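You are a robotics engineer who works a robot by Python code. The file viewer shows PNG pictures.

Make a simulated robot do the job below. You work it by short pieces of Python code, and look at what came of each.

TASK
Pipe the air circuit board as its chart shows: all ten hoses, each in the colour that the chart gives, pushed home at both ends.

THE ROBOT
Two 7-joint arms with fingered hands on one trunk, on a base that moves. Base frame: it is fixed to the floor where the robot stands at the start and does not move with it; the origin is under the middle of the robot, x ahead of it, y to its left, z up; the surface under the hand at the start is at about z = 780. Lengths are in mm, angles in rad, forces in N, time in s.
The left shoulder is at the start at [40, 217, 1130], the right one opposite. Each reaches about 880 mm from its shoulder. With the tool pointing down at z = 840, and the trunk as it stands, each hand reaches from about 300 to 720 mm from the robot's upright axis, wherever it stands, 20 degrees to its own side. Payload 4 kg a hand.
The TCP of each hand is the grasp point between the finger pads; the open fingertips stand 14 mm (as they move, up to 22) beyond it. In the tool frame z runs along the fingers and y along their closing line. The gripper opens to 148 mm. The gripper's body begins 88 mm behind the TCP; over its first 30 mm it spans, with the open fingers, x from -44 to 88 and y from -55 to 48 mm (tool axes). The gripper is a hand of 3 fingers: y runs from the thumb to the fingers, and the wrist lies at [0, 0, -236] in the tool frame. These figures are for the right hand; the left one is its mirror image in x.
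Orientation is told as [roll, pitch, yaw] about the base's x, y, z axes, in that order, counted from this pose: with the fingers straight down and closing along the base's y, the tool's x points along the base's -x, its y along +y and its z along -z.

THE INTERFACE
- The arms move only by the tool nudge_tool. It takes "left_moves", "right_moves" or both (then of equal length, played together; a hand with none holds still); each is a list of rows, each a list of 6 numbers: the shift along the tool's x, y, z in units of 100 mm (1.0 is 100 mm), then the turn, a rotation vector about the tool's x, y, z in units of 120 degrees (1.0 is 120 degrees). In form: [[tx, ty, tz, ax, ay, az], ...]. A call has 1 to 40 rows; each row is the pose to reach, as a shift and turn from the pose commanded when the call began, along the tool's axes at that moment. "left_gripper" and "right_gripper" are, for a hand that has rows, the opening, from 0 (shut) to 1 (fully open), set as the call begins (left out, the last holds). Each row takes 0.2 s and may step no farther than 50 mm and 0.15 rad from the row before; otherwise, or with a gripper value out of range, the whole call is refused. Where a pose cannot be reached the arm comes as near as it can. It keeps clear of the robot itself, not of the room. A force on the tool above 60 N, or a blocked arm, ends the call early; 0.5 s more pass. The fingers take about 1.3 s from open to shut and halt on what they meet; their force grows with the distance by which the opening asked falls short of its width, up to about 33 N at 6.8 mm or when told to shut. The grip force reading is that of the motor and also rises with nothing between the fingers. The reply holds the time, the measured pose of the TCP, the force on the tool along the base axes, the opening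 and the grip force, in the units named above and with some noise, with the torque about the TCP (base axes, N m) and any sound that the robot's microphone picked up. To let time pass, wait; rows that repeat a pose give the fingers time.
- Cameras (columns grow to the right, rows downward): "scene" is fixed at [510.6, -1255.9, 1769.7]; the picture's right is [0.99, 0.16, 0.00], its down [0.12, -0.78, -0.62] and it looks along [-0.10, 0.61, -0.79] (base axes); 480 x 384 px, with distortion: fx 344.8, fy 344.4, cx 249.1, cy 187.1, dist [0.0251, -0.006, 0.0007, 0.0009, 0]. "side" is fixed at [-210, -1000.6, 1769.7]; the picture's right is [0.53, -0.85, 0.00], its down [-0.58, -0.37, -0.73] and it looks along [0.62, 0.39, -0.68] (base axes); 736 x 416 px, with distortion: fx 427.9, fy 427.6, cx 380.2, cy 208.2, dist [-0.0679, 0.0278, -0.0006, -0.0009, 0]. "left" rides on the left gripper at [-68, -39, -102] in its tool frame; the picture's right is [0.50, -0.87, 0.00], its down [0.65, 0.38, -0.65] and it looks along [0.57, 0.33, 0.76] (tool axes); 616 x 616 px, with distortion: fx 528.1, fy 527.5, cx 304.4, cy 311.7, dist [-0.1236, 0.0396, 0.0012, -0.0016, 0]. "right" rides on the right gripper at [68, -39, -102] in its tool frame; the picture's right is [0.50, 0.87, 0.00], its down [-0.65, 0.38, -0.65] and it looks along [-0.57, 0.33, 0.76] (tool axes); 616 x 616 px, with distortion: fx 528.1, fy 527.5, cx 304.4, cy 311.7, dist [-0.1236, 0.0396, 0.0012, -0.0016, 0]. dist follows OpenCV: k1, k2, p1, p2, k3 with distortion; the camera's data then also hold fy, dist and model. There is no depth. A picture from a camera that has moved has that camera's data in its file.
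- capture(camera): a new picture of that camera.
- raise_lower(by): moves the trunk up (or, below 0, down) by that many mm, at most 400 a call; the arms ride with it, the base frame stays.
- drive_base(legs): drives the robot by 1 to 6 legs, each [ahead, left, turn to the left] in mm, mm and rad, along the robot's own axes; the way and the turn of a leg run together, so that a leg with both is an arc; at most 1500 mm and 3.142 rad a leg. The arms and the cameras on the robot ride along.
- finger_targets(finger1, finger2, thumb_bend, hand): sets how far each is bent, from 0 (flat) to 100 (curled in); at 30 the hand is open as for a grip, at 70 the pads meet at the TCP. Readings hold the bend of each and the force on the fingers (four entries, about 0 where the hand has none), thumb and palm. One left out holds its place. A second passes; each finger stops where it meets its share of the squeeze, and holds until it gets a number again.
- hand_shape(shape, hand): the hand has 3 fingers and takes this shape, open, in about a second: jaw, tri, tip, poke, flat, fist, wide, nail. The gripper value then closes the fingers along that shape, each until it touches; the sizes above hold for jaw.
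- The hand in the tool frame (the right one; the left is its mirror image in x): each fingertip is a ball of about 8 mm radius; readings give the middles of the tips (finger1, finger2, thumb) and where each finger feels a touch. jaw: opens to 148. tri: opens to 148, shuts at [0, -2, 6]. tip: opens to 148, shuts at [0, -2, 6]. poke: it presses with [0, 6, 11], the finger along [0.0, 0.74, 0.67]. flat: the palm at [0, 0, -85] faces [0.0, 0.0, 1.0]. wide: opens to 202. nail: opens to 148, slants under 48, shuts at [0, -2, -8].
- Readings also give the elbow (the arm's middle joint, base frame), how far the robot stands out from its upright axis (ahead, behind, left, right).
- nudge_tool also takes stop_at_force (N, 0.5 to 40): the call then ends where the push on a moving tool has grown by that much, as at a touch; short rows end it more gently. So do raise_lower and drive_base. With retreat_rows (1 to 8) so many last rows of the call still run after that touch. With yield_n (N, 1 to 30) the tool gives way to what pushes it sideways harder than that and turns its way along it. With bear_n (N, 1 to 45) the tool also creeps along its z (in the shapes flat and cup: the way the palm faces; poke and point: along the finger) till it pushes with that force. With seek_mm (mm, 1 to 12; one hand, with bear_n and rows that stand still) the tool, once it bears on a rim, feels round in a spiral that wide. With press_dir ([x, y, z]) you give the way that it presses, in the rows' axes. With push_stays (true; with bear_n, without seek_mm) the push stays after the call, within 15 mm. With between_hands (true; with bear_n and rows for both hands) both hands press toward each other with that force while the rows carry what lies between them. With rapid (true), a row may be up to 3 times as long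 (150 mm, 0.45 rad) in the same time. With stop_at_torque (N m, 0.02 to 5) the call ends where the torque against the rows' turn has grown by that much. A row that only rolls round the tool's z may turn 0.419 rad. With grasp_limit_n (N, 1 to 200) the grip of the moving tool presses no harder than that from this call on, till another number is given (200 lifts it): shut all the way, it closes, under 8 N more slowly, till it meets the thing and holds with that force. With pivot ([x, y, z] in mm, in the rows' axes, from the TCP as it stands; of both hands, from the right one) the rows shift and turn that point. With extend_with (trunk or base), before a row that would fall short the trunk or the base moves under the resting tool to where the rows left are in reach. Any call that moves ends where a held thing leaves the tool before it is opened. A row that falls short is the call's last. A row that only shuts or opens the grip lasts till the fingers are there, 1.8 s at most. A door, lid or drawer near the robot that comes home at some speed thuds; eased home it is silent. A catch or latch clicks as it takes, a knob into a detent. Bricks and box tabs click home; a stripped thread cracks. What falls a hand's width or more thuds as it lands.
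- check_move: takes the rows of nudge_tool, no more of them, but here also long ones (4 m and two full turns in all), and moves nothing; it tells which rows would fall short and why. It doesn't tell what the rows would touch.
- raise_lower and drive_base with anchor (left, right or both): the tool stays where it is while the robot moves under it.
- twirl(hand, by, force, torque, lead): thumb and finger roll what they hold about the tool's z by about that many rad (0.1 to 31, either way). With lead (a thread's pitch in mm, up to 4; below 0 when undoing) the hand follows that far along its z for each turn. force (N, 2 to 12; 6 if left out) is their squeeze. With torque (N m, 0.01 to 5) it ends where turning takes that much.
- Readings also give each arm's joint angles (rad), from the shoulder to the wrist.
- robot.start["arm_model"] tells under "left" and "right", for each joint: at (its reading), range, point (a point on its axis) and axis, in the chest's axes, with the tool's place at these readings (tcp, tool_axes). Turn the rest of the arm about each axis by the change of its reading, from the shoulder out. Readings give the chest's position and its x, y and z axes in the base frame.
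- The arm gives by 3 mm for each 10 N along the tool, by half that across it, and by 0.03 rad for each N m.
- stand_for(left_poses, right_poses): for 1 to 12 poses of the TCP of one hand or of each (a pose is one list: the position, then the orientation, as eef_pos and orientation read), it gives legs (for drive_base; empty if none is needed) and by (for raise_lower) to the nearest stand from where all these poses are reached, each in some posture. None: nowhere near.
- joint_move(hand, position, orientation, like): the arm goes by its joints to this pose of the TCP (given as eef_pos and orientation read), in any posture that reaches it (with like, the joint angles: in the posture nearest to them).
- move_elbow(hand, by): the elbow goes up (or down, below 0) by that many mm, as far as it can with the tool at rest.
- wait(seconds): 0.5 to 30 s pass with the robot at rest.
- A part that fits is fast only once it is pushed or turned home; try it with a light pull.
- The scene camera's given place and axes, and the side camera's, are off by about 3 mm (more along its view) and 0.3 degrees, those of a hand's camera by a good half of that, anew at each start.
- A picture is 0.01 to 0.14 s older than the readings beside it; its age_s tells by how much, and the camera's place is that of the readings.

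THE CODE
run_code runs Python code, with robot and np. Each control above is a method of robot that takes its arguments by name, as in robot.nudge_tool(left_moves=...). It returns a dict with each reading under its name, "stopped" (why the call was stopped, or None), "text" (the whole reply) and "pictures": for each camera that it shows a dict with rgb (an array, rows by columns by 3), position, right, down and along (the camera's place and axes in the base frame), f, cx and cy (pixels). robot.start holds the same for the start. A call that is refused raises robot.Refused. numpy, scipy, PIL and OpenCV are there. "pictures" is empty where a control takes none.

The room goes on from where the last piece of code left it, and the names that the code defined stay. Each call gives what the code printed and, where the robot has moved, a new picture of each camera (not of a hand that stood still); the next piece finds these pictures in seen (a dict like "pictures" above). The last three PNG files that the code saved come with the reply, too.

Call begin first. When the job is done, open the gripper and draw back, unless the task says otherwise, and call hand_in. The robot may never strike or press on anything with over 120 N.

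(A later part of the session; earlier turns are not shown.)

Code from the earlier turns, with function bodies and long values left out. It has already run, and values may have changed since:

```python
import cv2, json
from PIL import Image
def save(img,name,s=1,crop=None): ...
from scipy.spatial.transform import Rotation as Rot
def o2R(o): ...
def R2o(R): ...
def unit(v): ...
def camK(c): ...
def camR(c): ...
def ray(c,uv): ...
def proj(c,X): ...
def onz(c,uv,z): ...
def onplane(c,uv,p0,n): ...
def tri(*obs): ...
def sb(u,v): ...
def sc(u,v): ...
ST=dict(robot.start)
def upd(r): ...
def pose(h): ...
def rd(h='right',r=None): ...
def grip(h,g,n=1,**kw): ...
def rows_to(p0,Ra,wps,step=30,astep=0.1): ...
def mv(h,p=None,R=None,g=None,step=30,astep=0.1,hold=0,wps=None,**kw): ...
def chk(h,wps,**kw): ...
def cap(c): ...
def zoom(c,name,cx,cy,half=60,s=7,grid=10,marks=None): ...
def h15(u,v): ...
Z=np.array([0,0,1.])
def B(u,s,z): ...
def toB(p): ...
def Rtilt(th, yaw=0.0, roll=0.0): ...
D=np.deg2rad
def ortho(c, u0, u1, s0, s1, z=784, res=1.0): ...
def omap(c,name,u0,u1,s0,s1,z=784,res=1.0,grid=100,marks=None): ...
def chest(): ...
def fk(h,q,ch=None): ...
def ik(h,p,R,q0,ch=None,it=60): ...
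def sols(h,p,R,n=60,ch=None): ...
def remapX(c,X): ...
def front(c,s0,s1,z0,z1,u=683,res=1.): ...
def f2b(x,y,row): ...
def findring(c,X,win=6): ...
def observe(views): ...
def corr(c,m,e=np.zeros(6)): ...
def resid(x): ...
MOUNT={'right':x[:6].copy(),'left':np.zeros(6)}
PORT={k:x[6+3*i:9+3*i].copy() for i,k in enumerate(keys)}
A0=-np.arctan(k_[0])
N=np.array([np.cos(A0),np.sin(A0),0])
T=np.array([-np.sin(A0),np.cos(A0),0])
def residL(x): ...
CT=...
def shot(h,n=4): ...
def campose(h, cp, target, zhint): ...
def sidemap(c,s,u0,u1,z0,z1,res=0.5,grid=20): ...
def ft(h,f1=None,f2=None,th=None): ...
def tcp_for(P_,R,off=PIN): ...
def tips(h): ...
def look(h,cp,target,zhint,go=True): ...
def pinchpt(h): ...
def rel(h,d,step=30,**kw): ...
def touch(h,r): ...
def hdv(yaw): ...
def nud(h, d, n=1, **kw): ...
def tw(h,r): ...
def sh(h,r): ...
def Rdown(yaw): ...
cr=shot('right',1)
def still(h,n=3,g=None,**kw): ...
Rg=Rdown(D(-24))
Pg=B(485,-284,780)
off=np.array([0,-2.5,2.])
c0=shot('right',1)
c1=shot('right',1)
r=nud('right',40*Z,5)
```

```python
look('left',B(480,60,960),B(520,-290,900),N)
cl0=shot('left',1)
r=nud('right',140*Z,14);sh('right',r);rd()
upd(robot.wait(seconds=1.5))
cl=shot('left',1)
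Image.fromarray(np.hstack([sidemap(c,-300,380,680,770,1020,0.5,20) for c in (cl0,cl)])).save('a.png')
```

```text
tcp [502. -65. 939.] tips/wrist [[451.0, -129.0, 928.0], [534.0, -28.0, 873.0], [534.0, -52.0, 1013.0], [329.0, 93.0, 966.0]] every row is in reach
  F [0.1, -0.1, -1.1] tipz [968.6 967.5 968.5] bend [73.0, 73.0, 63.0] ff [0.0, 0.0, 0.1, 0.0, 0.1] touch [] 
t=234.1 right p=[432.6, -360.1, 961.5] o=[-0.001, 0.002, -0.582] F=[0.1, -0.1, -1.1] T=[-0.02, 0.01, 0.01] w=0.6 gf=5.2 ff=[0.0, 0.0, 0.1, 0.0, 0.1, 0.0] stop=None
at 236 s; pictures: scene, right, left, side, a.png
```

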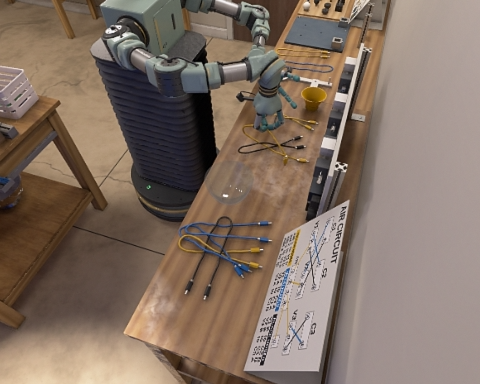

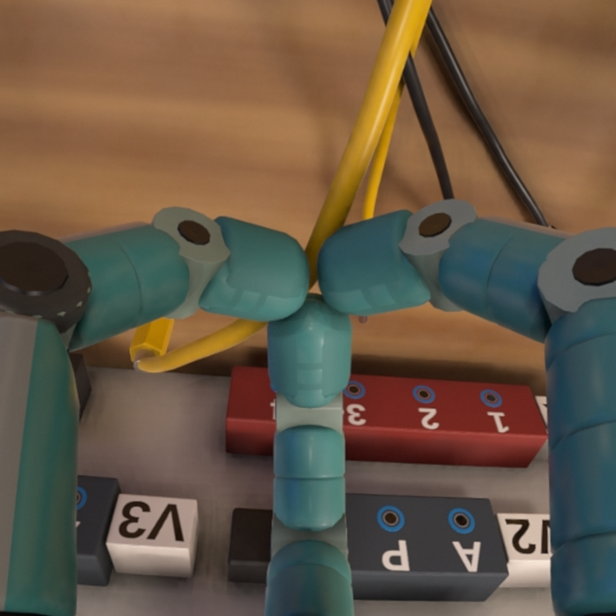

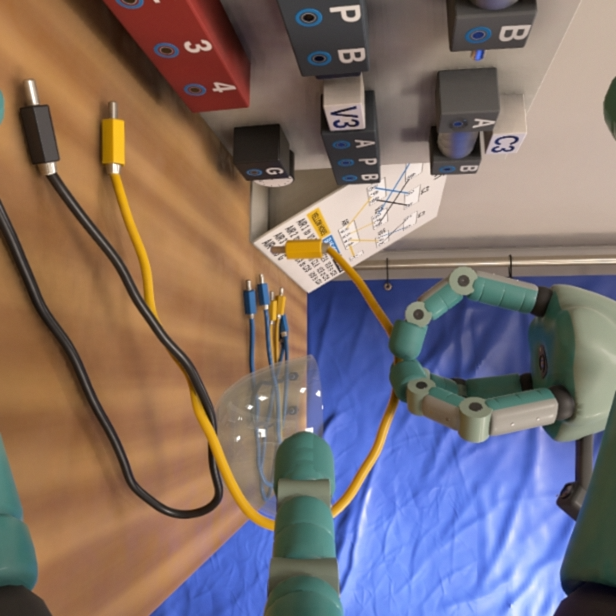

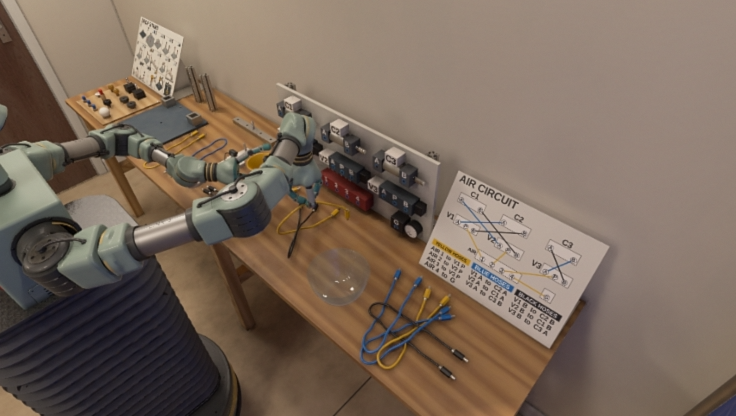

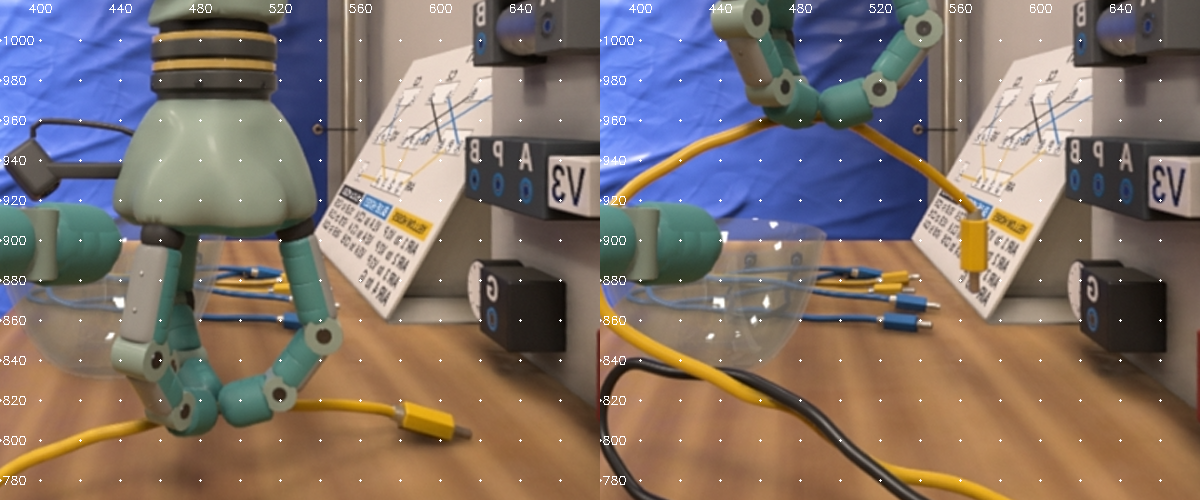

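```python
def mirR(R): 
    M=np.eye(3)-2*np.outer(T,T); return M@R@np.diag([-1.,1,1])
def SG(h): return 1 if h=='right' else -1
def Rhold(h,psi,lean=0.):
    # plug side of the hose points along heading psi; hand leans back from it; camera on the far side from the plug
    ps=psi*SG(h); hd,lat=hdv(ps)
    R=Rot.from_rotvec(-lat*lean).as_matrix()@Rdown(ps)
    return R if h=='right' else mirR(R)
def Rchuck(h,gap=None,lean=0.):
    # vertical hand whose finger1-finger2 gap faces heading gap
    gap=D(90)*SG(h) if gap is None else gap
    hd,lat=hdv(gap)
    return Rot.from_rotvec(-lat*lean).as_matrix()@Rdown(gap-np.pi/2)
def base(): return toB([ST['robot x, y, heading'][0],ST['robot x, y, heading'][1],0])[:2],ST['robot x, y, heading'][2]-A0
def drive_to(u,s,anchor=None):
    (u0,s0),a=base(); d=np.array([u-u0,s-s0]); c,sn=np.cos(a),np.sin(a)
    legs=[[float(c*d[0]+sn*d[1]),float(-sn*d[0]+c*d[1]),0.]]
    if abs(a)>0.02: legs.append([0,0,float(-a)])
    r=upd(robot.drive_base(legs=legs,**({'anchor':anchor} if anchor else {})))
    print('base',base(),r['stopped']); return r
print(Rhold('right',D(90),D(50))[:,2]@np.array([N,T,Z]).T, Rhold('left',D(-90),D(50))[:,2]@np.array([N,T,Z]).T)
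mv('left',B(450,260,1100),Rtilt(D(30)))
drive_to(-108,-280,anchor='right')
rd('right');rd('left')
print(chk('right',[(B(500,-290,980),Rhold('right',D(80),0)),(B(500,-290,980),Rhold('right',D(80),D(50)))]))
print(chk('left',[(B(480,-100,1080),Rchuck('left')),(B(510,-190,950),Rchuck('left'))]))
```

```text
[ 0.     0.766 -0.643] [ 0.    -0.766 -0.643]
base (array([-109.694, -277.626]), np.float64(-0.006454197227122788)) None
t=245.4 right p=[433.6, -358.5, 960.5] o=[0.0, 0.0, -0.583] F=[-0.4, -0.9, -0.7] T=[0.04, 0.01, 0.02] w=0.6 gf=5.3 ff=[0.0, 0.0, 0.1, 0.0, 0.0, 0.1] stop=None
t=245.4 left p=[438.3, -94.5, 1100.4] o=[-0.527, 0.001, 1.398] F=[0.1, -0.4, 0.2] T=[0.01, -0.03, 0.0] w=147.9 gf=0.1 ff=[0.0, 0.0, 0.0, 0.0, 0.1, 0.0] stop=None
every row is in reach
right fingertips at the last pose, as now bent (base frame): [[436.0, -378.0, 977.0], [440.0, -367.0, 992.0], [451.0, -377.0, 985.0]]
every row is in reach
left fingertips at the last pose, as now bent (base frame): [[396.0, -301.0, 943.0], [536.0, -325.0, 944.0], [486.0, -192.0, 943.0]]
at 246 s; pictures: scene, right, left, side
```

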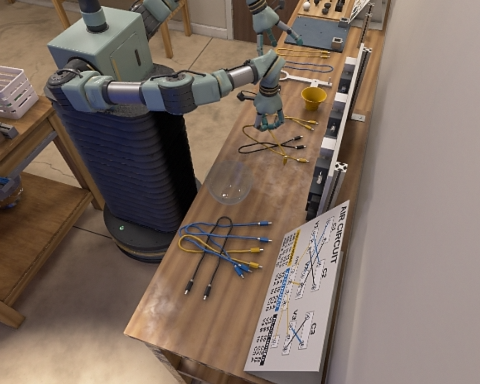

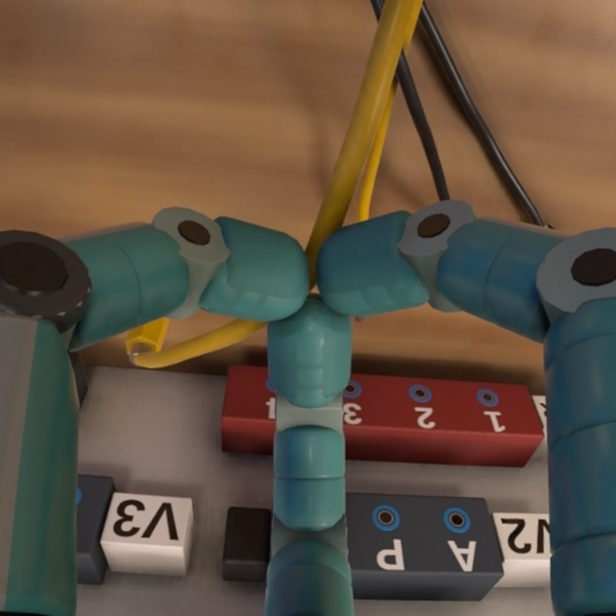

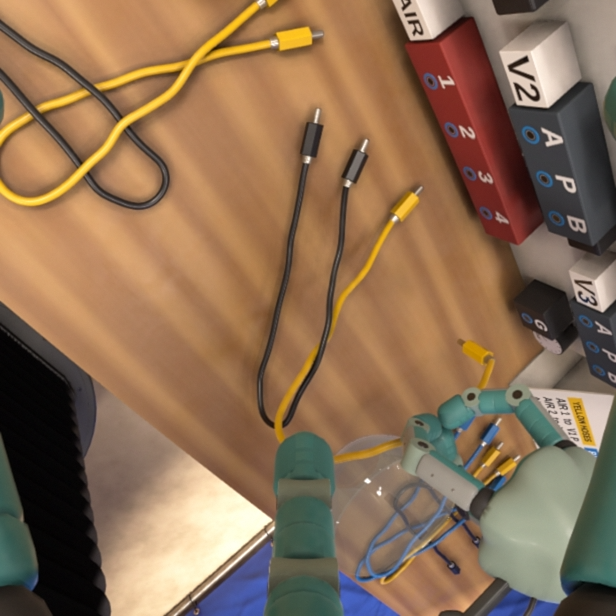

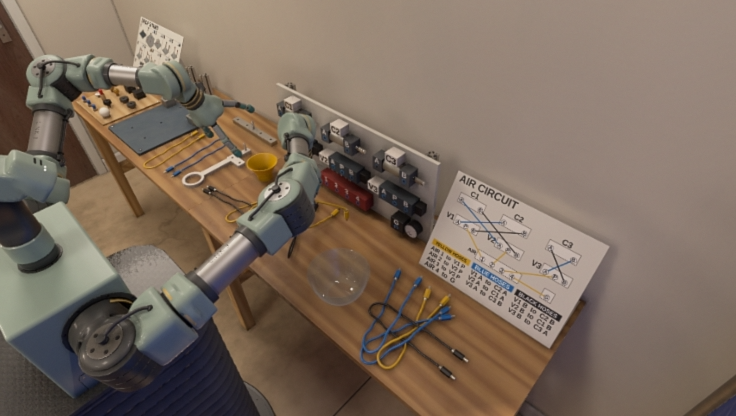

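```python
mv('right',B(500,-280,980),Rhold('right',D(75),0),astep=0.08)
mv('right',B(500,-280,980),Rhold('right',D(75),D(45)),astep=0.06)
mv('left',B(500,-120,1080),Rchuck('left'))
upd(robot.wait(seconds=2))
cl=shot('left',1);cr=shot('right',1)
print(ST['left_joint angles'],ST['right_joint angles'])
```

```text
[2.051, 0.309, -1.977, 0.998, 2.73, -1.979, -0.297] [1.243, 0.389, -0.929, 1.435, 1.943, -1.532, -1.562]
at 262 s; pictures: scene, right, left, side
```

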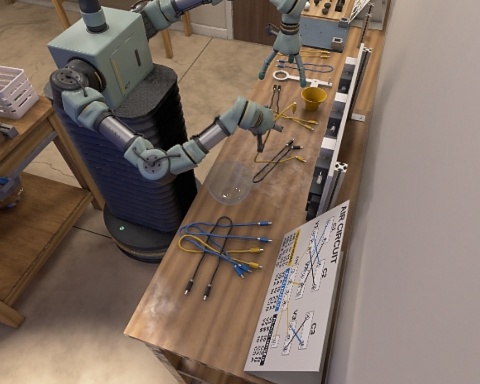

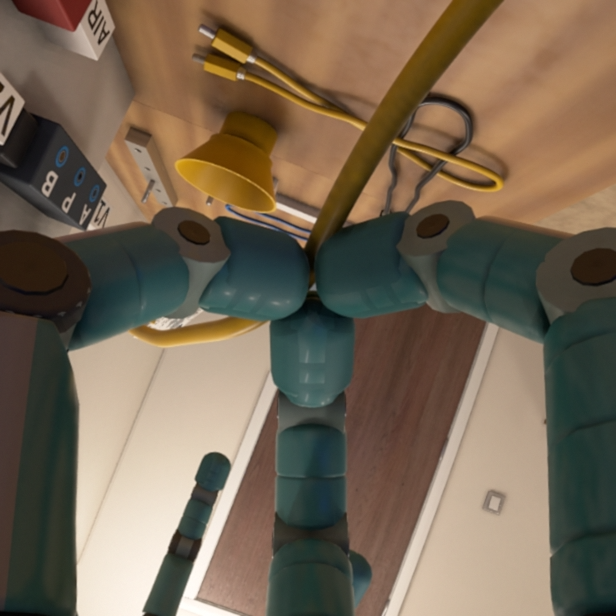

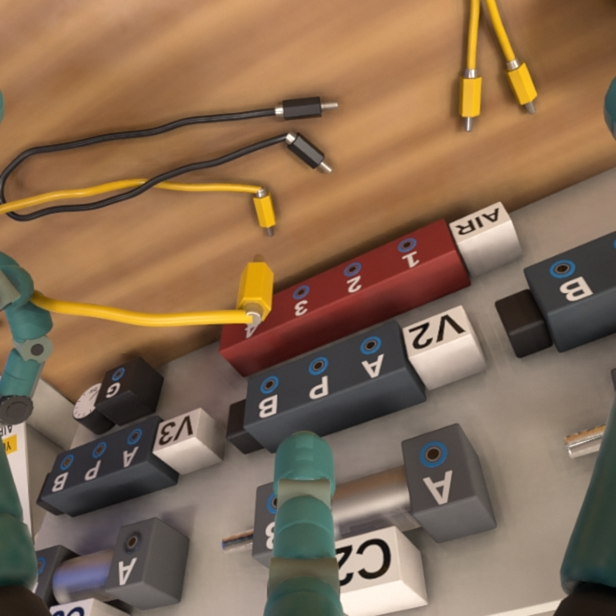

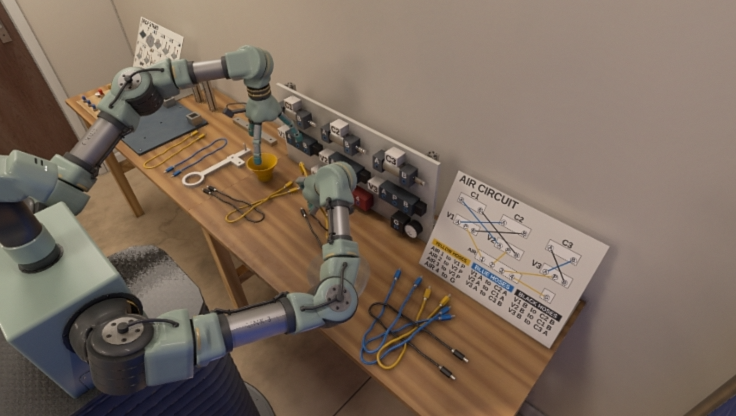

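```python
from scipy.optimize import minimize
def sig(x): return 1/(1+np.exp(-np.clip(x,-30,30)))
def cprob(rgb,col):
    f=cv2.GaussianBlur(rgb.astype(np.float32),(0,0),0.7);R,G,Bl=f[...,0]+1,f[...,1]+1,f[...,2]+1
    if col=='y': return sig((0.30-Bl/R)*25)*sig((G/R-0.55)*25)*sig((R-45)/6)
    if col=='b': return sig((Bl/R-1.45)*8)*sig((Bl/G-1.22)*18)*sig((Bl-45)/6)
    if col=='k': return sig((72-f.max(2))/5)*sig((1.5-R/Bl)*8)*sig((1.3-Bl/R)*10)
RS,LS,LP=7.3,30.,13.
def circ(ax,n=12):
    a=unit(np.cross(ax,[0.3,0.5,0.81]));b=np.cross(ax,a);t=np.arange(n)*2*np.pi/n
    return np.outer(np.cos(t),a)+np.outer(np.sin(t),b)
def hull(c,p0,p1,r):
    ax=unit(p1-p0);C=circ(ax)*r
    return cv2.convexHull(proj(c,np.vstack([p0+C,p1+C])).astype(np.float32)).reshape(-1,2)
def polysum(pm,poly):
    x0,y0=np.floor(poly.min(0)).astype(int)-1;x1,y1=np.ceil(poly.max(0)).astype(int)+2
    H,W=pm.shape
    if x1-x0>400 or y1-y0>400 or x0<0 or y0<0 or x1>W or y1>H: return -1.,1.
    m=np.zeros((y1-y0,x1-x0),np.uint8)
    cv2.fillConvexPoly(m,np.round((poly-[x0,y0])*16).astype(np.int32),255,cv2.LINE_AA,4)
    m=m/255.
    return float((m*pm[y0:y1,x0:x1]).sum()),float(m.sum())
def plugscore(cs,pms,C,ax):
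    s=0
    for c,pm in zip(cs,pms):
        a,n=polysum(pm,hull(c,C-ax*LS/2,C+ax*LS/2,RS-0.4)); b,n2=polysum(pm,hull(c,C-ax*(LS/2+2.5),C+ax*(LS/2+2.5),RS+2.5))
        s+=a/n-(b-a)/max(n2-n,1)
    return s/len(cs)
def drawplug(c,C,ax,half=60,s=4):
    uv=proj(c,C);H,W=c['rgb'].shape[:2]
    x0=int(max(0,min(W-2*half,uv[0]-half)));y0=int(max(0,min(H-2*half,uv[1]-half)))
    im=cv2.resize(c['rgb'][y0:y0+2*half,x0:x0+2*half],None,fx=s,fy=s,interpolation=cv2.INTER_CUBIC).copy()
    for p0,p1,r in [(C-ax*LS/2,C+ax*LS/2,RS),(C+ax*LS/2,C+ax*(LS/2+LP),3)]:
        h=(hull(c,p0,p1,r)-[x0,y0]+.5)*s-.5
        cv2.polylines(im,[np.round(h).astype(np.int32)],True,(0,255,0),1)
    return im
def blobs(c,col,dist,near,rad):
    pm=cprob(c['rgb'],col);k=int(528/dist*9.0)|1
    o=cv2.morphologyEx((pm>0.5).astype(np.uint8),cv2.MORPH_OPEN,cv2.getStructuringElement(cv2.MORPH_ELLIPSE,(k,k)))
    n,lab,st,cen=cv2.connectedComponentsWithStats(o);uv=proj(c,near)
    return [cen[i] for i in range(1,n) if np.linalg.norm(cen[i]-uv)<rad*528/dist]
def find_dangling(cs,col,guess,rad=70):
    bl=[blobs(c,col,np.linalg.norm(guess-c['position']),guess,rad) for c in cs]
    pms=[cprob(c['rgb'],col) for c in cs];cand=[]
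    for a in bl[0]:
        for b in bl[1]:
            X,e=tri((cs[0],a),(cs[1],b))
            if e[0]<5 and np.linalg.norm(X-guess)<rad*1.3: cand.append((plugscore(cs,pms,X,-Z),X))
    if not cand: print('no candidate',bl); return None,0
    X=max(cand,key=lambda t:t[0])[1]
    o=minimize(lambda x:-plugscore(cs,pms,x,-Z),X,method='Nelder-Mead',options=dict(initial_simplex=np.vstack([X,X+2*np.eye(3)]),xatol=0.1,fatol=1e-3))
    return o.x,-o.fun
mv('left',B(560,-170,1090),Rchuck('left'))
upd(robot.wait(seconds=1))
cl2=shot('left',1)
C,sc_=find_dangling([cl,cl2],'y',B(550,-185,975));print(toB(C),sc_)
Image.fromarray(np.hstack([drawplug(c,C,-Z) for c in (cl,cl2)])).save('a.png')
```

```text
MV left stopped: None err 17.5 0.002 at [ 513.8 -246.3 1089.2]
[ 547.458 -172.182 1004.345] 0.5191595960512585
at 265 s; pictures: scene, left, side, a.png
```

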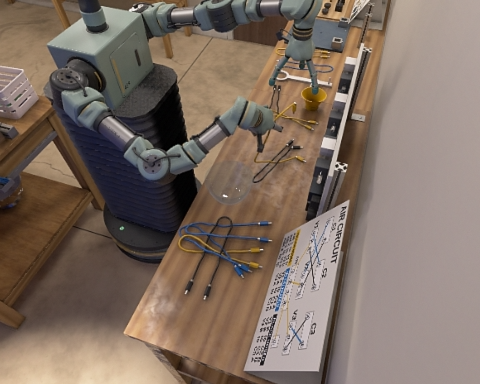

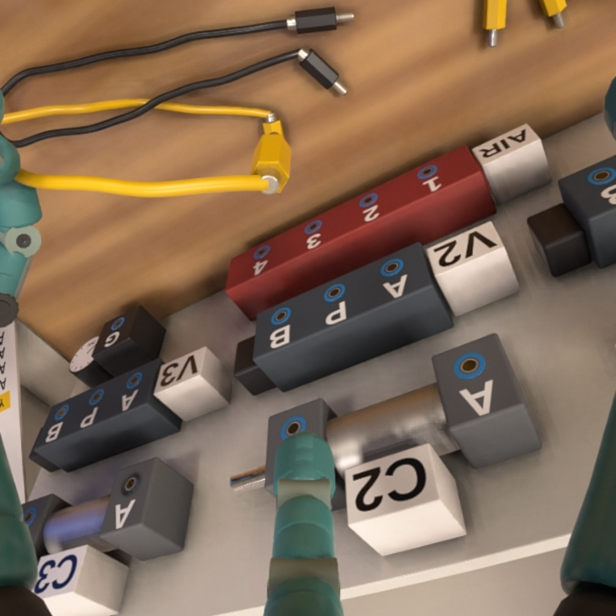

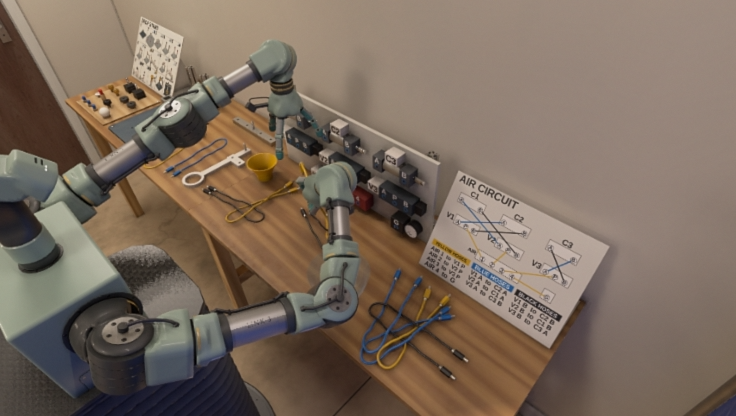

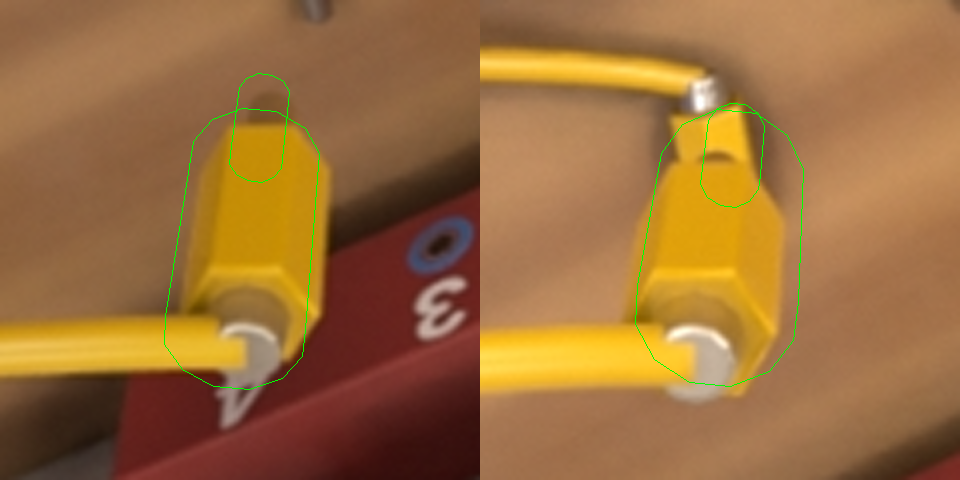

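```python
def unz(c,C,px,half=60,s=4):
    uv=proj(c,C);H,W=c['rgb'].shape[:2]
    x0=int(max(0,min(W-2*half,uv[0]-half)));y0=int(max(0,min(H-2*half,uv[1]-half)))
    return ((px[0]+.5)/s-.5+x0,(px[1]+.5)/s-.5+y0)
Fq,e=tri((cl,unz(cl,C,(247,357))),(cl2,unz(cl2,C,(696-480,364))));print(toB(Fq),e)
C2=Fq-21*Z
pms=[cprob(c['rgb'],'y') for c in (cl,cl2)];print(plugscore([cl,cl2],pms,C2,-Z))
Image.fromarray(np.vstack([np.hstack([drawplug(c,C2,-Z) for c in (cl,cl2)]),np.hstack([cv2.resize((np.dstack([p]*3)*255).astype(np.uint8),(480,480)) for p in pms])])).save('a.png')
print(ST['left_joint angles'])
```

```text
[ 554.446 -177.463 1012.562] [1.37, 1.37]
0.4574054943878463
[1.88, -0.047, -1.616, 0.206, 2.571, -2.354, -0.417]
at 265 s; pictures: a.png
```

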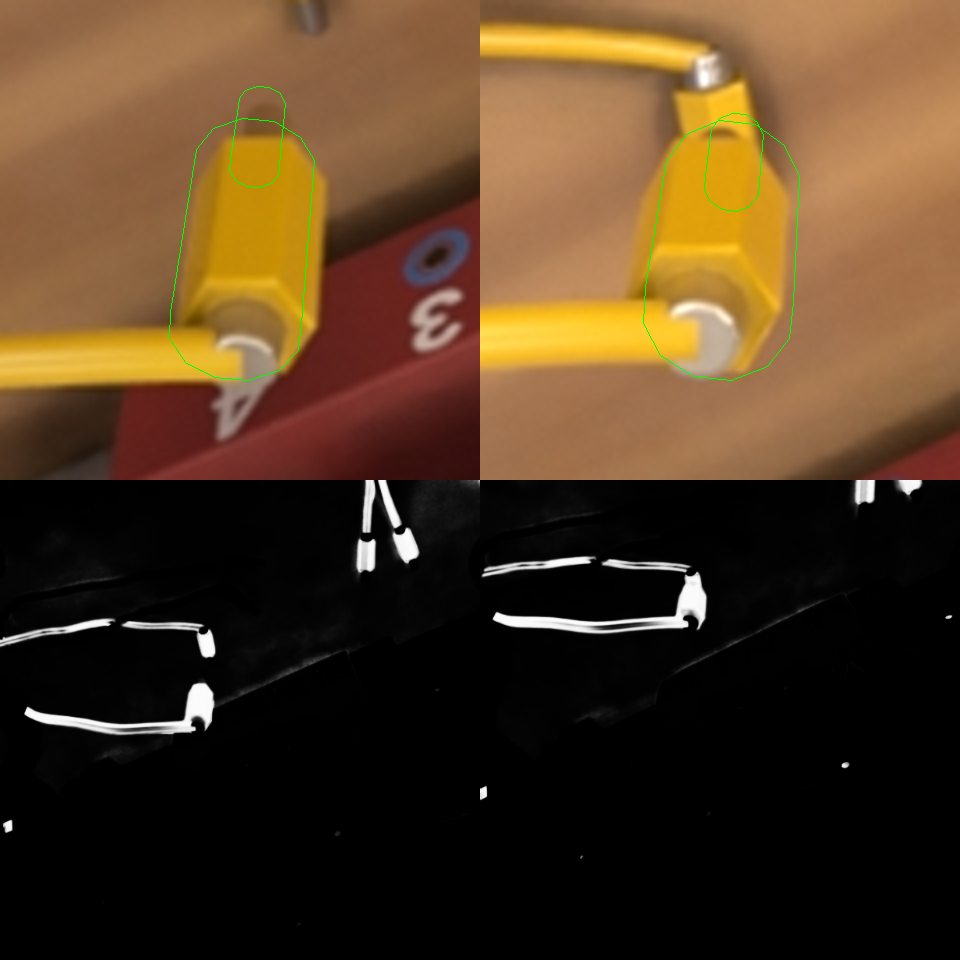

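```python
mv('left',B(470,-60,1060),Rchuck('left'))
mv('right',B(450,-240,940),step=10)
upd(robot.wait(seconds=1))
RS=7.0;LS=28.5
G0=B(505,-138,951)
for i in range(6):
    upd(robot.wait(seconds=0.5));c=shot('left',1);print(ST['t'],blobs(c,'y',200,G0,50))
cl=c
mv('left',B(490,-130,1050),Rchuck('left'));upd(robot.wait(seconds=1));cl2=shot('left',1)
C,sc_=find_dangling([cl,cl2],'y',G0);print(toB(C),sc_,ST['left_joint angles'])
Image.fromarray(np.hstack([drawplug(c,C,-Z) for c in (cl,cl2)])).save('a.png')
```

```text
MV left stopped: None err 4.9 0.004 at [ 451.1 -134.7 1056.5]
270.4 [array([204.264, 257.279])]
271.0 [array([205.168, 257.55 ])]
271.6 [array([204.552, 257.51 ])]
272.2 [array([204.463, 257.472])]
272.7 [array([204.396, 257.356])]
273.2 [array([204.462, 257.512])]
[ 505.351 -136.629  946.56 ] 0.5437224027142336 [1.88, 0.379, -1.646, 1.14, 2.546, -2.131, -0.054]
at 275 s; pictures: scene, right, left, side, a.png
```

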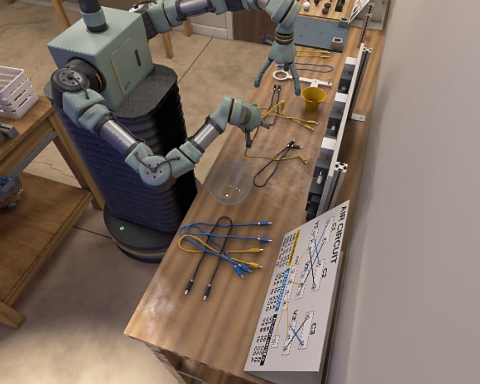

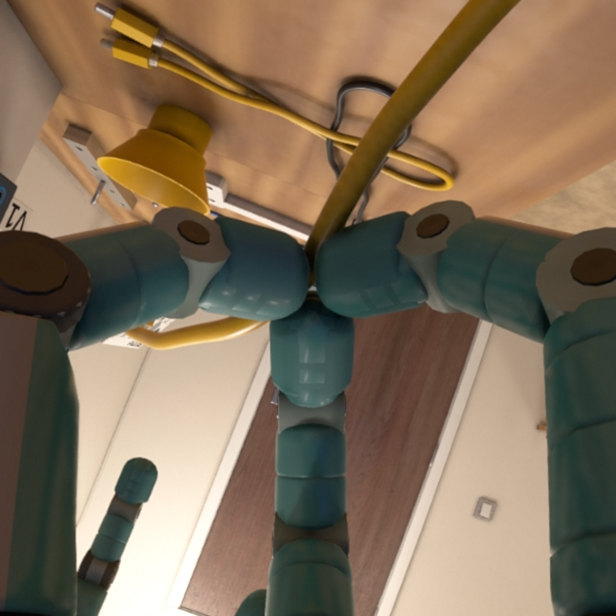

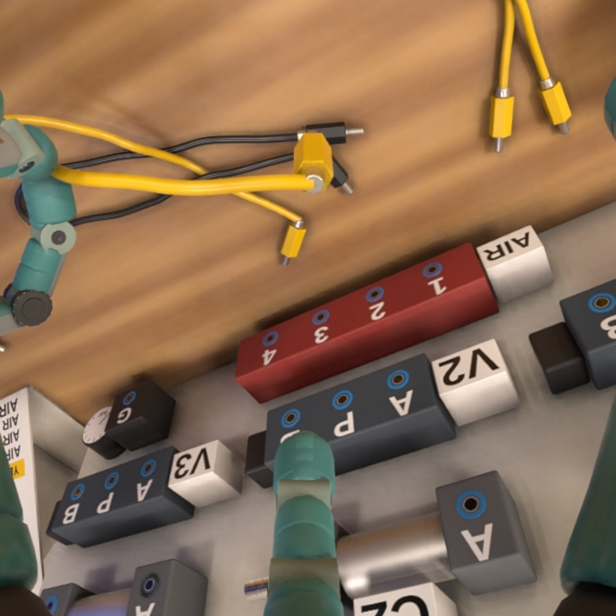

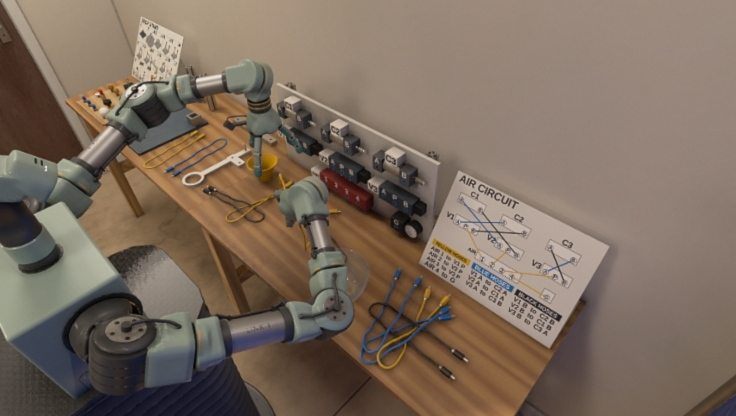

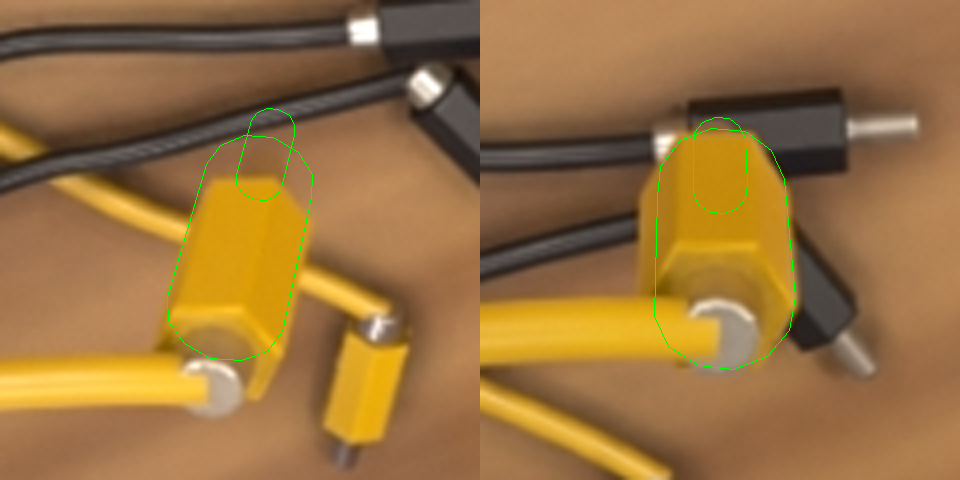

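```python
def ringerr(c):
    out=[]
    for k,X in PORT.items():
        d=X-c['position']
        if unit(d)@N<0.3 or np.linalg.norm(d)>520: continue
        f=findring(c,X)
        if f is not None and f[1]>0.75 and f[2]>0.45: out.append(toB(f[3]-X)[1:])
    return np.array(out)
print(ringerr(cl).mean(0),ringerr(cl2).mean(0))
cs=[]
for p in [B(490,-130,1050),B(470,-60,1060),B(450,-130,1030),B(490,-130,1050)]:
    mv('left',p,Rchuck('left'));upd(robot.wait(seconds=1));c=shot('left',1);cs.append(c)
    print(toB(pose('right')[0]),ST['right_orientation'],toB(c['tp']),toB(pose('left')[0]),ST['chest position'],blobs(c,'y',200,G0,40),ringerr(c).mean(0))
C,sc_=find_dangling(cs[1:],'y',G0);print(toB(C),sc_)
Image.fromarray(np.hstack([drawplug(c,C,-Z,50,3) for c in cs])).save('a.png')
```

```text
[0.704 3.919] [ 0.281 -1.652]
[ 448.898 -239.396  941.1  ] [-0.005, -0.793, 1.143] [ 492.123 -132.432 1048.178] [ 491.456 -130.027 1048.9  ] [-150.9, -258.6, 1135.3] [array([308.445, 154.402])] [-0.465  0.516]
[ 448.848 -239.1    941.1  ] [-0.005, -0.793, 1.143] [ 469.678  -60.403 1060.423] [ 468.261  -60.815 1057.5  ] [-151.0, -258.2, 1135.3] [array([205.406, 247.377])] [0.495 0.783]
[ 448.123 -238.41   941.8  ] [-0.005, -0.793, 1.143] [ 450.699 -129.471 1032.329] [ 451.391 -129.36  1033.   ] [-151.0, -258.4, 1135.3] [array([352.468, 249.717]), array([310.882, 287.876])] [ 0.081 -0.271]
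[ 448.14  -238.509  941.8  ] [-0.005, -0.793, 1.143] [ 490.122 -129.88  1049.353] [ 488.396 -128.716 1048.9  ] [-150.9, -258.6, 1135.3] [array([309.356, 156.46 ])] [0.578 1.088]
[ 504.77  -136.778  951.06 ] 0.5684720424153605
at 283 s; pictures: scene, side, a.png
```

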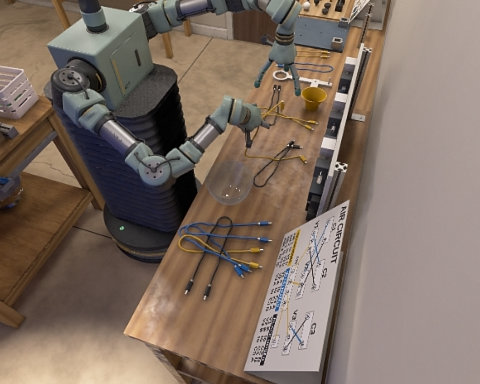

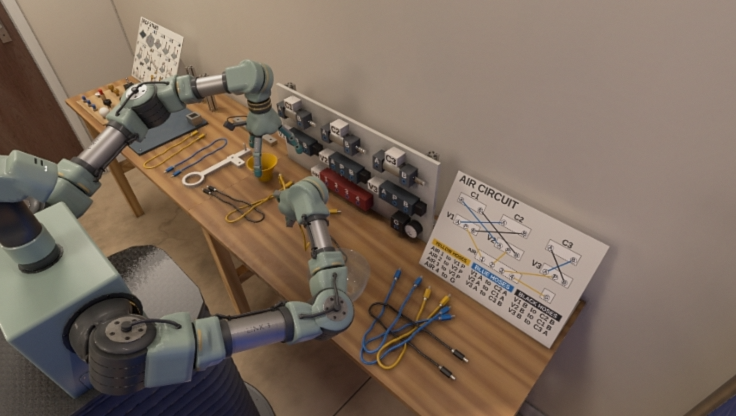

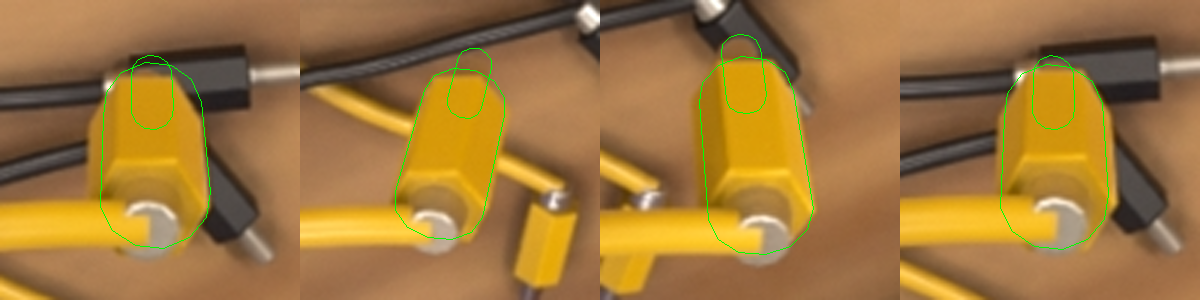

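```python
for i in range(6):
    r=upd(robot.wait(seconds=0.5));c=shot('left',1)
    print(r['t'],toB(pose('left')[0]),ST['left_orientation'],toB(c['tp']),R2o(c['tR']),ringerr(c).mean(0),c['age_s'],ST['robot x, y, heading'])
r=still('left',2);c=corr(r['pictures']['left'],MOUNT['left']);print(r['pictures'].keys(),toB(pose('left')[0]),ringerr(c).mean(0))
print(robot.capture(camera='left')['text'])
```

```text
283.6 [ 488.396 -128.716 1048.9  ] [0.002, -0.001, 2.975] [ 490.129 -129.873 1049.355] [-0.    -0.002  2.974] [0.559 1.112] 0.091 [-154.3, -255.5, -0.171]
284.1 [ 488.396 -128.716 1048.9  ] [0.002, -0.001, 2.975] [ 490.123 -129.877 1049.353] [-0.    -0.002  2.974] [0.584 1.079] 0.069 [-154.3, -255.5, -0.171]
284.6 [ 488.396 -128.716 1048.9  ] [0.002, -0.001, 2.975] [ 490.122 -129.88  1049.353] [-0.    -0.002  2.974] [0.606 1.077] 0.08 [-154.3, -255.5, -0.171]
285.1 [ 488.396 -128.716 1048.9  ] [0.002, -0.001, 2.975] [ 490.122 -129.88  1049.353] [-0.    -0.002  2.974] [0.614 1.072] 0.09 [-154.3, -255.5, -0.171]
285.7 [ 488.396 -128.716 1048.9  ] [0.002, -0.001, 2.975] [ 490.123 -129.874 1049.351] [-0.    -0.002  2.974] [0.597 1.097] 0.068 [-154.3, -255.5, -0.171]
286.2 [ 488.396 -128.716 1048.9  ] [0.002, -0.001, 2.975] [ 490.122 -129.88  1049.353] [-0.    -0.002  2.974] [0.581 1.084] 0.079 [-154.3, -255.5, -0.171]
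Traceback (most recent call last):
  File "code41", line 5, in <module>
    r=still('left',2);c=corr(r['pictures']['left'],MOUNT['left']);print(r['pictures'].keys(),toB(pose('left')[0]),ringerr(c).mean(0))
                             ~~~~~~~~~~~~~^^^^^^^^
KeyError: 'left'
at 287 s; pictures: scene, side
```

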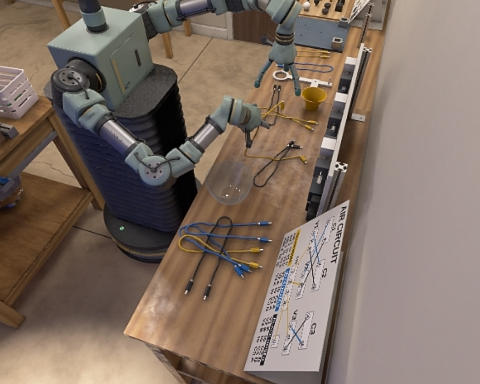

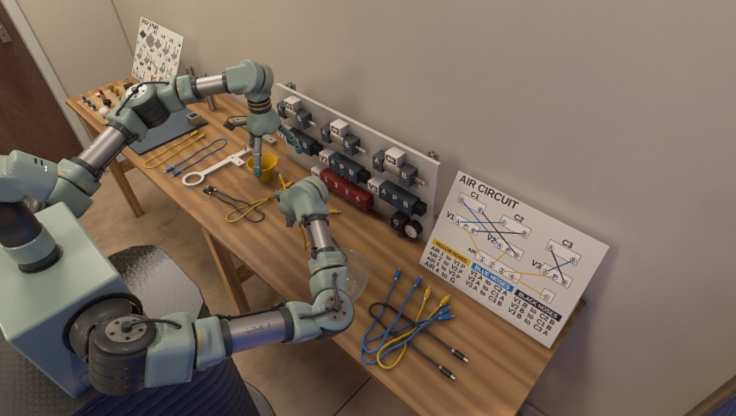

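```python
def shot(h,n=1):
    c=dict(robot.capture(camera=h)['pictures'][h])
    Rc=Rot.from_matrix(CT[h][1]).as_matrix()
    R=Rot.from_matrix(camR(c)).as_matrix()
    tR=R@Rc.T; tp=c['position']-tR@CT[h][0]
    p,Rm=pose(h)
    if np.linalg.norm(p-tp)<6:
        tp=(tp+p)/2; tR=Rot.from_matrix([tR,Rm]).mean().as_matrix()
    return camat(c,h,tp,tR)
def camat(c,h,tp,tR):
    c=dict(c);c['position']=tp+tR@CT[h][0];c['right'],c['down'],c['along']=(tR@Rot.from_matrix(CT[h][1]).as_matrix()).T
    c=corr(c,MOUNT[h]);c['tp'],c['tR'],c['hand']=tp,tR,h
    return c
c=cs[3]; a=toB(onz(c,(200,190),971));print(a,np.rad2deg(np.arctan2(a[1]-toB(C)[1],a[0]-toB(C)[0])))
upd(robot.hand_shape(shape='tri',hand='left'))
Rk=Rchuck('left',D(-115))
Pk=C+4.5*Z+6*Z
mv('left',Pk+45*Z,Rk,g=0.28,hold=3)
mv('left',Pk,Rk,step=8,hold=1)
rd('left');print(ST['left_fingertips'])
c=shot('left');Image.fromarray(drawplug(c,C,-Z,130,3)).save('a.png')
```

```text
[ 485.268 -173.185  971.   ] -118.17638566428242
t=291.3 left p=[473.9, -217.8, 962.0] o=[-0.001, -0.002, 2.541] F=[0.0, 0.5, 0.2] T=[0.02, -0.03, 0.0] w=41.8 gf=0.1 ff=[0.0, 0.1, 0.0, 0.0, 0.0, 0.1] stop=None
[[-24.5, 15.0, 6.2], [24.6, 14.4, 5.7], [-0.3, -29.2, 5.2]]
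at 291 s; pictures: scene, left, side, a.png
```

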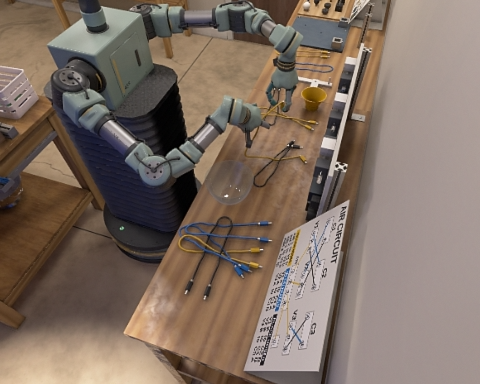

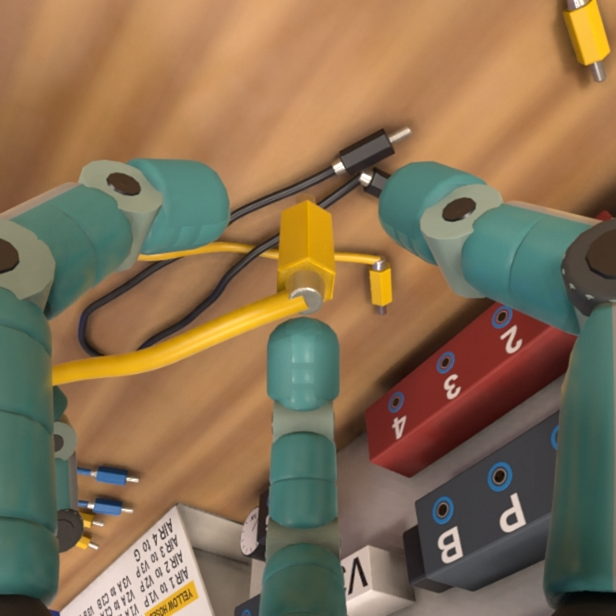

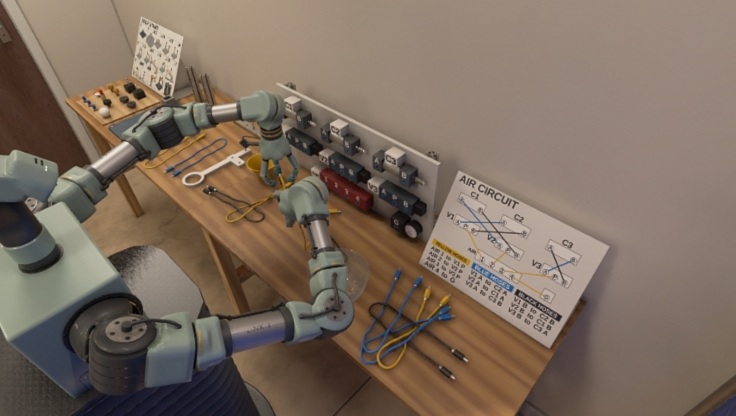

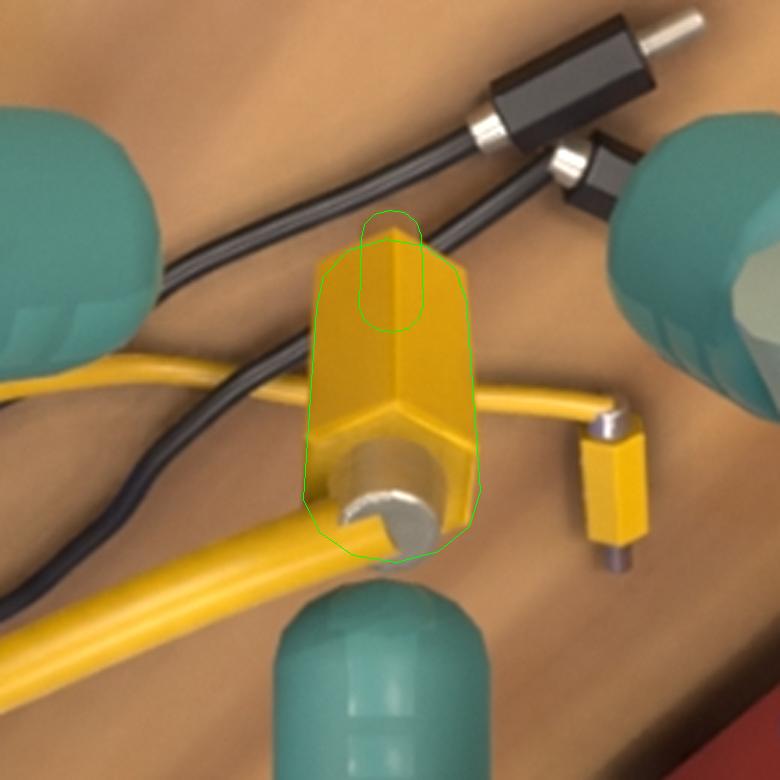

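```python
r=still('left',8,g=0,grasp_limit_n=20);sh('left',r);rd('left');print(ST['left_fingertips'],touch('left',r))
c0=shot('left')
r=upd(robot.wait(seconds=3));sh('left',r);rd('left');print(ST['left_fingertips'],touch('left',r))
c1=shot('left')
save(np.hstack([c['rgb'][150:390,190:430] for c in (c0,c1)]),'a.png',2.5)
```

```text
F [-0.2, 0.9, 0.0] tipz [957.4 957.  956.8] bend [68.0, 68.0, 68.0] ff [17.2, 17.4, 0.1, 0.1, 18.2] touch [[496.8, -137.3, 957.0], [507.3, -142.5, 957.9], [505.3, -132.0, 957.2]] 
t=294.1 left p=[473.8, -217.7, 962.3] o=[-0.001, -0.002, 2.541] F=[-0.2, 0.9, 0.0] T=[0.01, 0.01, 0.02] w=9.2 gf=20.4 ff=[17.2, 17.4, 0.1, 0.1, 18.2, 0.1] stop=None
[[-11.3, 5.7, 4.9], [10.8, 6.5, 5.3], [0.7, -9.1, 5.5]] ['left_touch: [[-5.4, 3.8, 5.3], [6.3, 4.1, 4.4], [0.0, -4.6, 5.1]]']
  F [0.2, 0.3, -0.5] tipz [957.4 957.  956.8] bend [68.0, 68.0, 68.0] ff [17.2, 17.4, 0.0, 0.0, 18.3] touch [[496.5, -137.1, 957.5], [507.3, -142.7, 957.2], [505.7, -131.7, 957.2]] 
t=297.1 left p=[473.8, -217.7, 962.3] o=[-0.001, -0.002, 2.541] F=[0.2, 0.3, -0.5] T=[0.02, 0.01, -0.03] w=9.2 gf=20.2 ff=[17.2, 17.4, 0.0, 0.0, 18.3, 0.0] stop=None
[[-11.3, 5.7, 4.9], [10.8, 6.5, 5.3], [0.7, -9.1, 5.5]] ['left_touch: [[-5.8, 3.7, 4.8], [6.4, 4.3, 5.1], [0.3, -5.0, 5.1]]']
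at 297 s; pictures: scene, left, side, a.png
```

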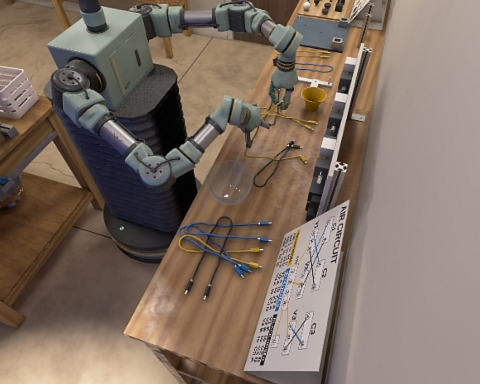

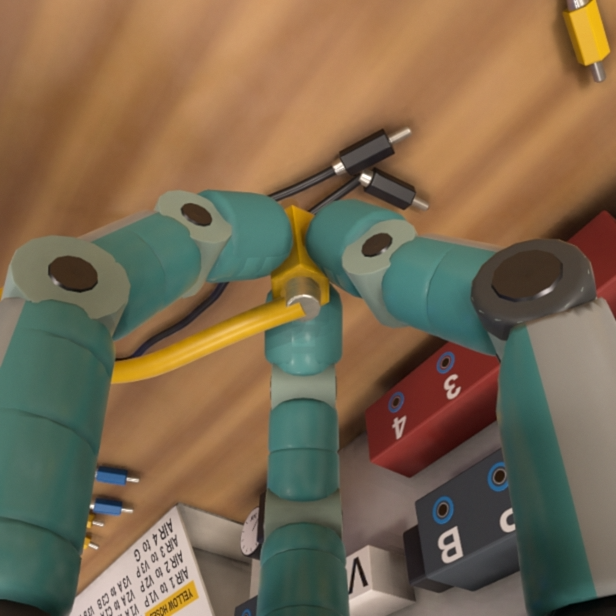

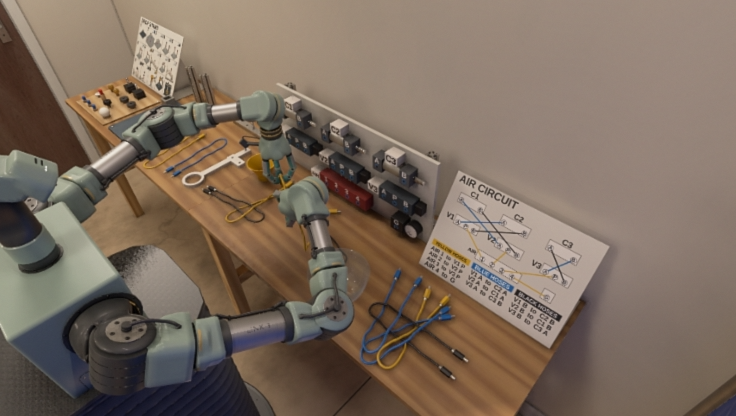

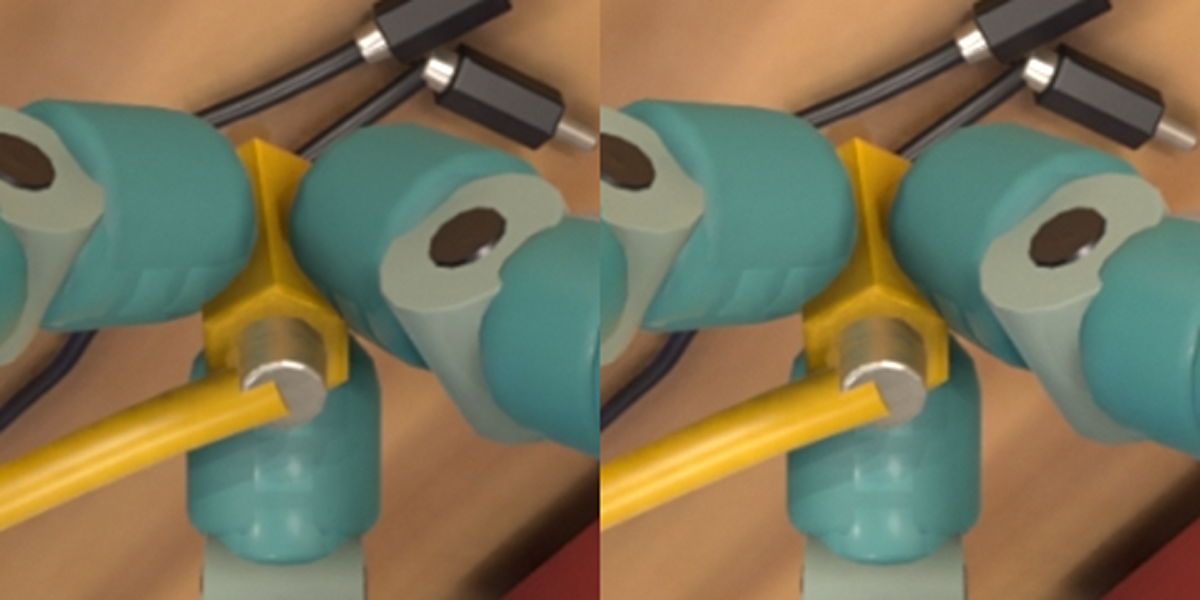

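```python
grip('right',0.35,4)
p,R=pose('right');mv('right',p-60*R[:,2]+20*Z,step=15)
upd(robot.hand_shape(shape='jaw',hand='right'))
pl,Rl=pose('left')
look('right',B(470,-385,975),pl-20*Z,N)
upd(robot.wait(seconds=0.5))
cr=shot('right');cl=shot('left')
Cn=cl['tp']+cl['tR']@np.array([0,0,10.5])
Image.fromarray(np.hstack([drawplug(cr,Cn,cl['tR'][:,2],60,5),drawplug(cl,Cn,cl['tR'][:,2],100,3)])).save('a.png')
```

```text
tcp [ 494. -259.  958.] tips/wrist [[526.0, -295.0, 892.0], [445.0, -195.0, 950.0], [526.0, -277.0, 1032.0], [318.0, -415.0, 979.0]] every row is in reach
at 305 s; pictures: scene, right, side, a.png
```

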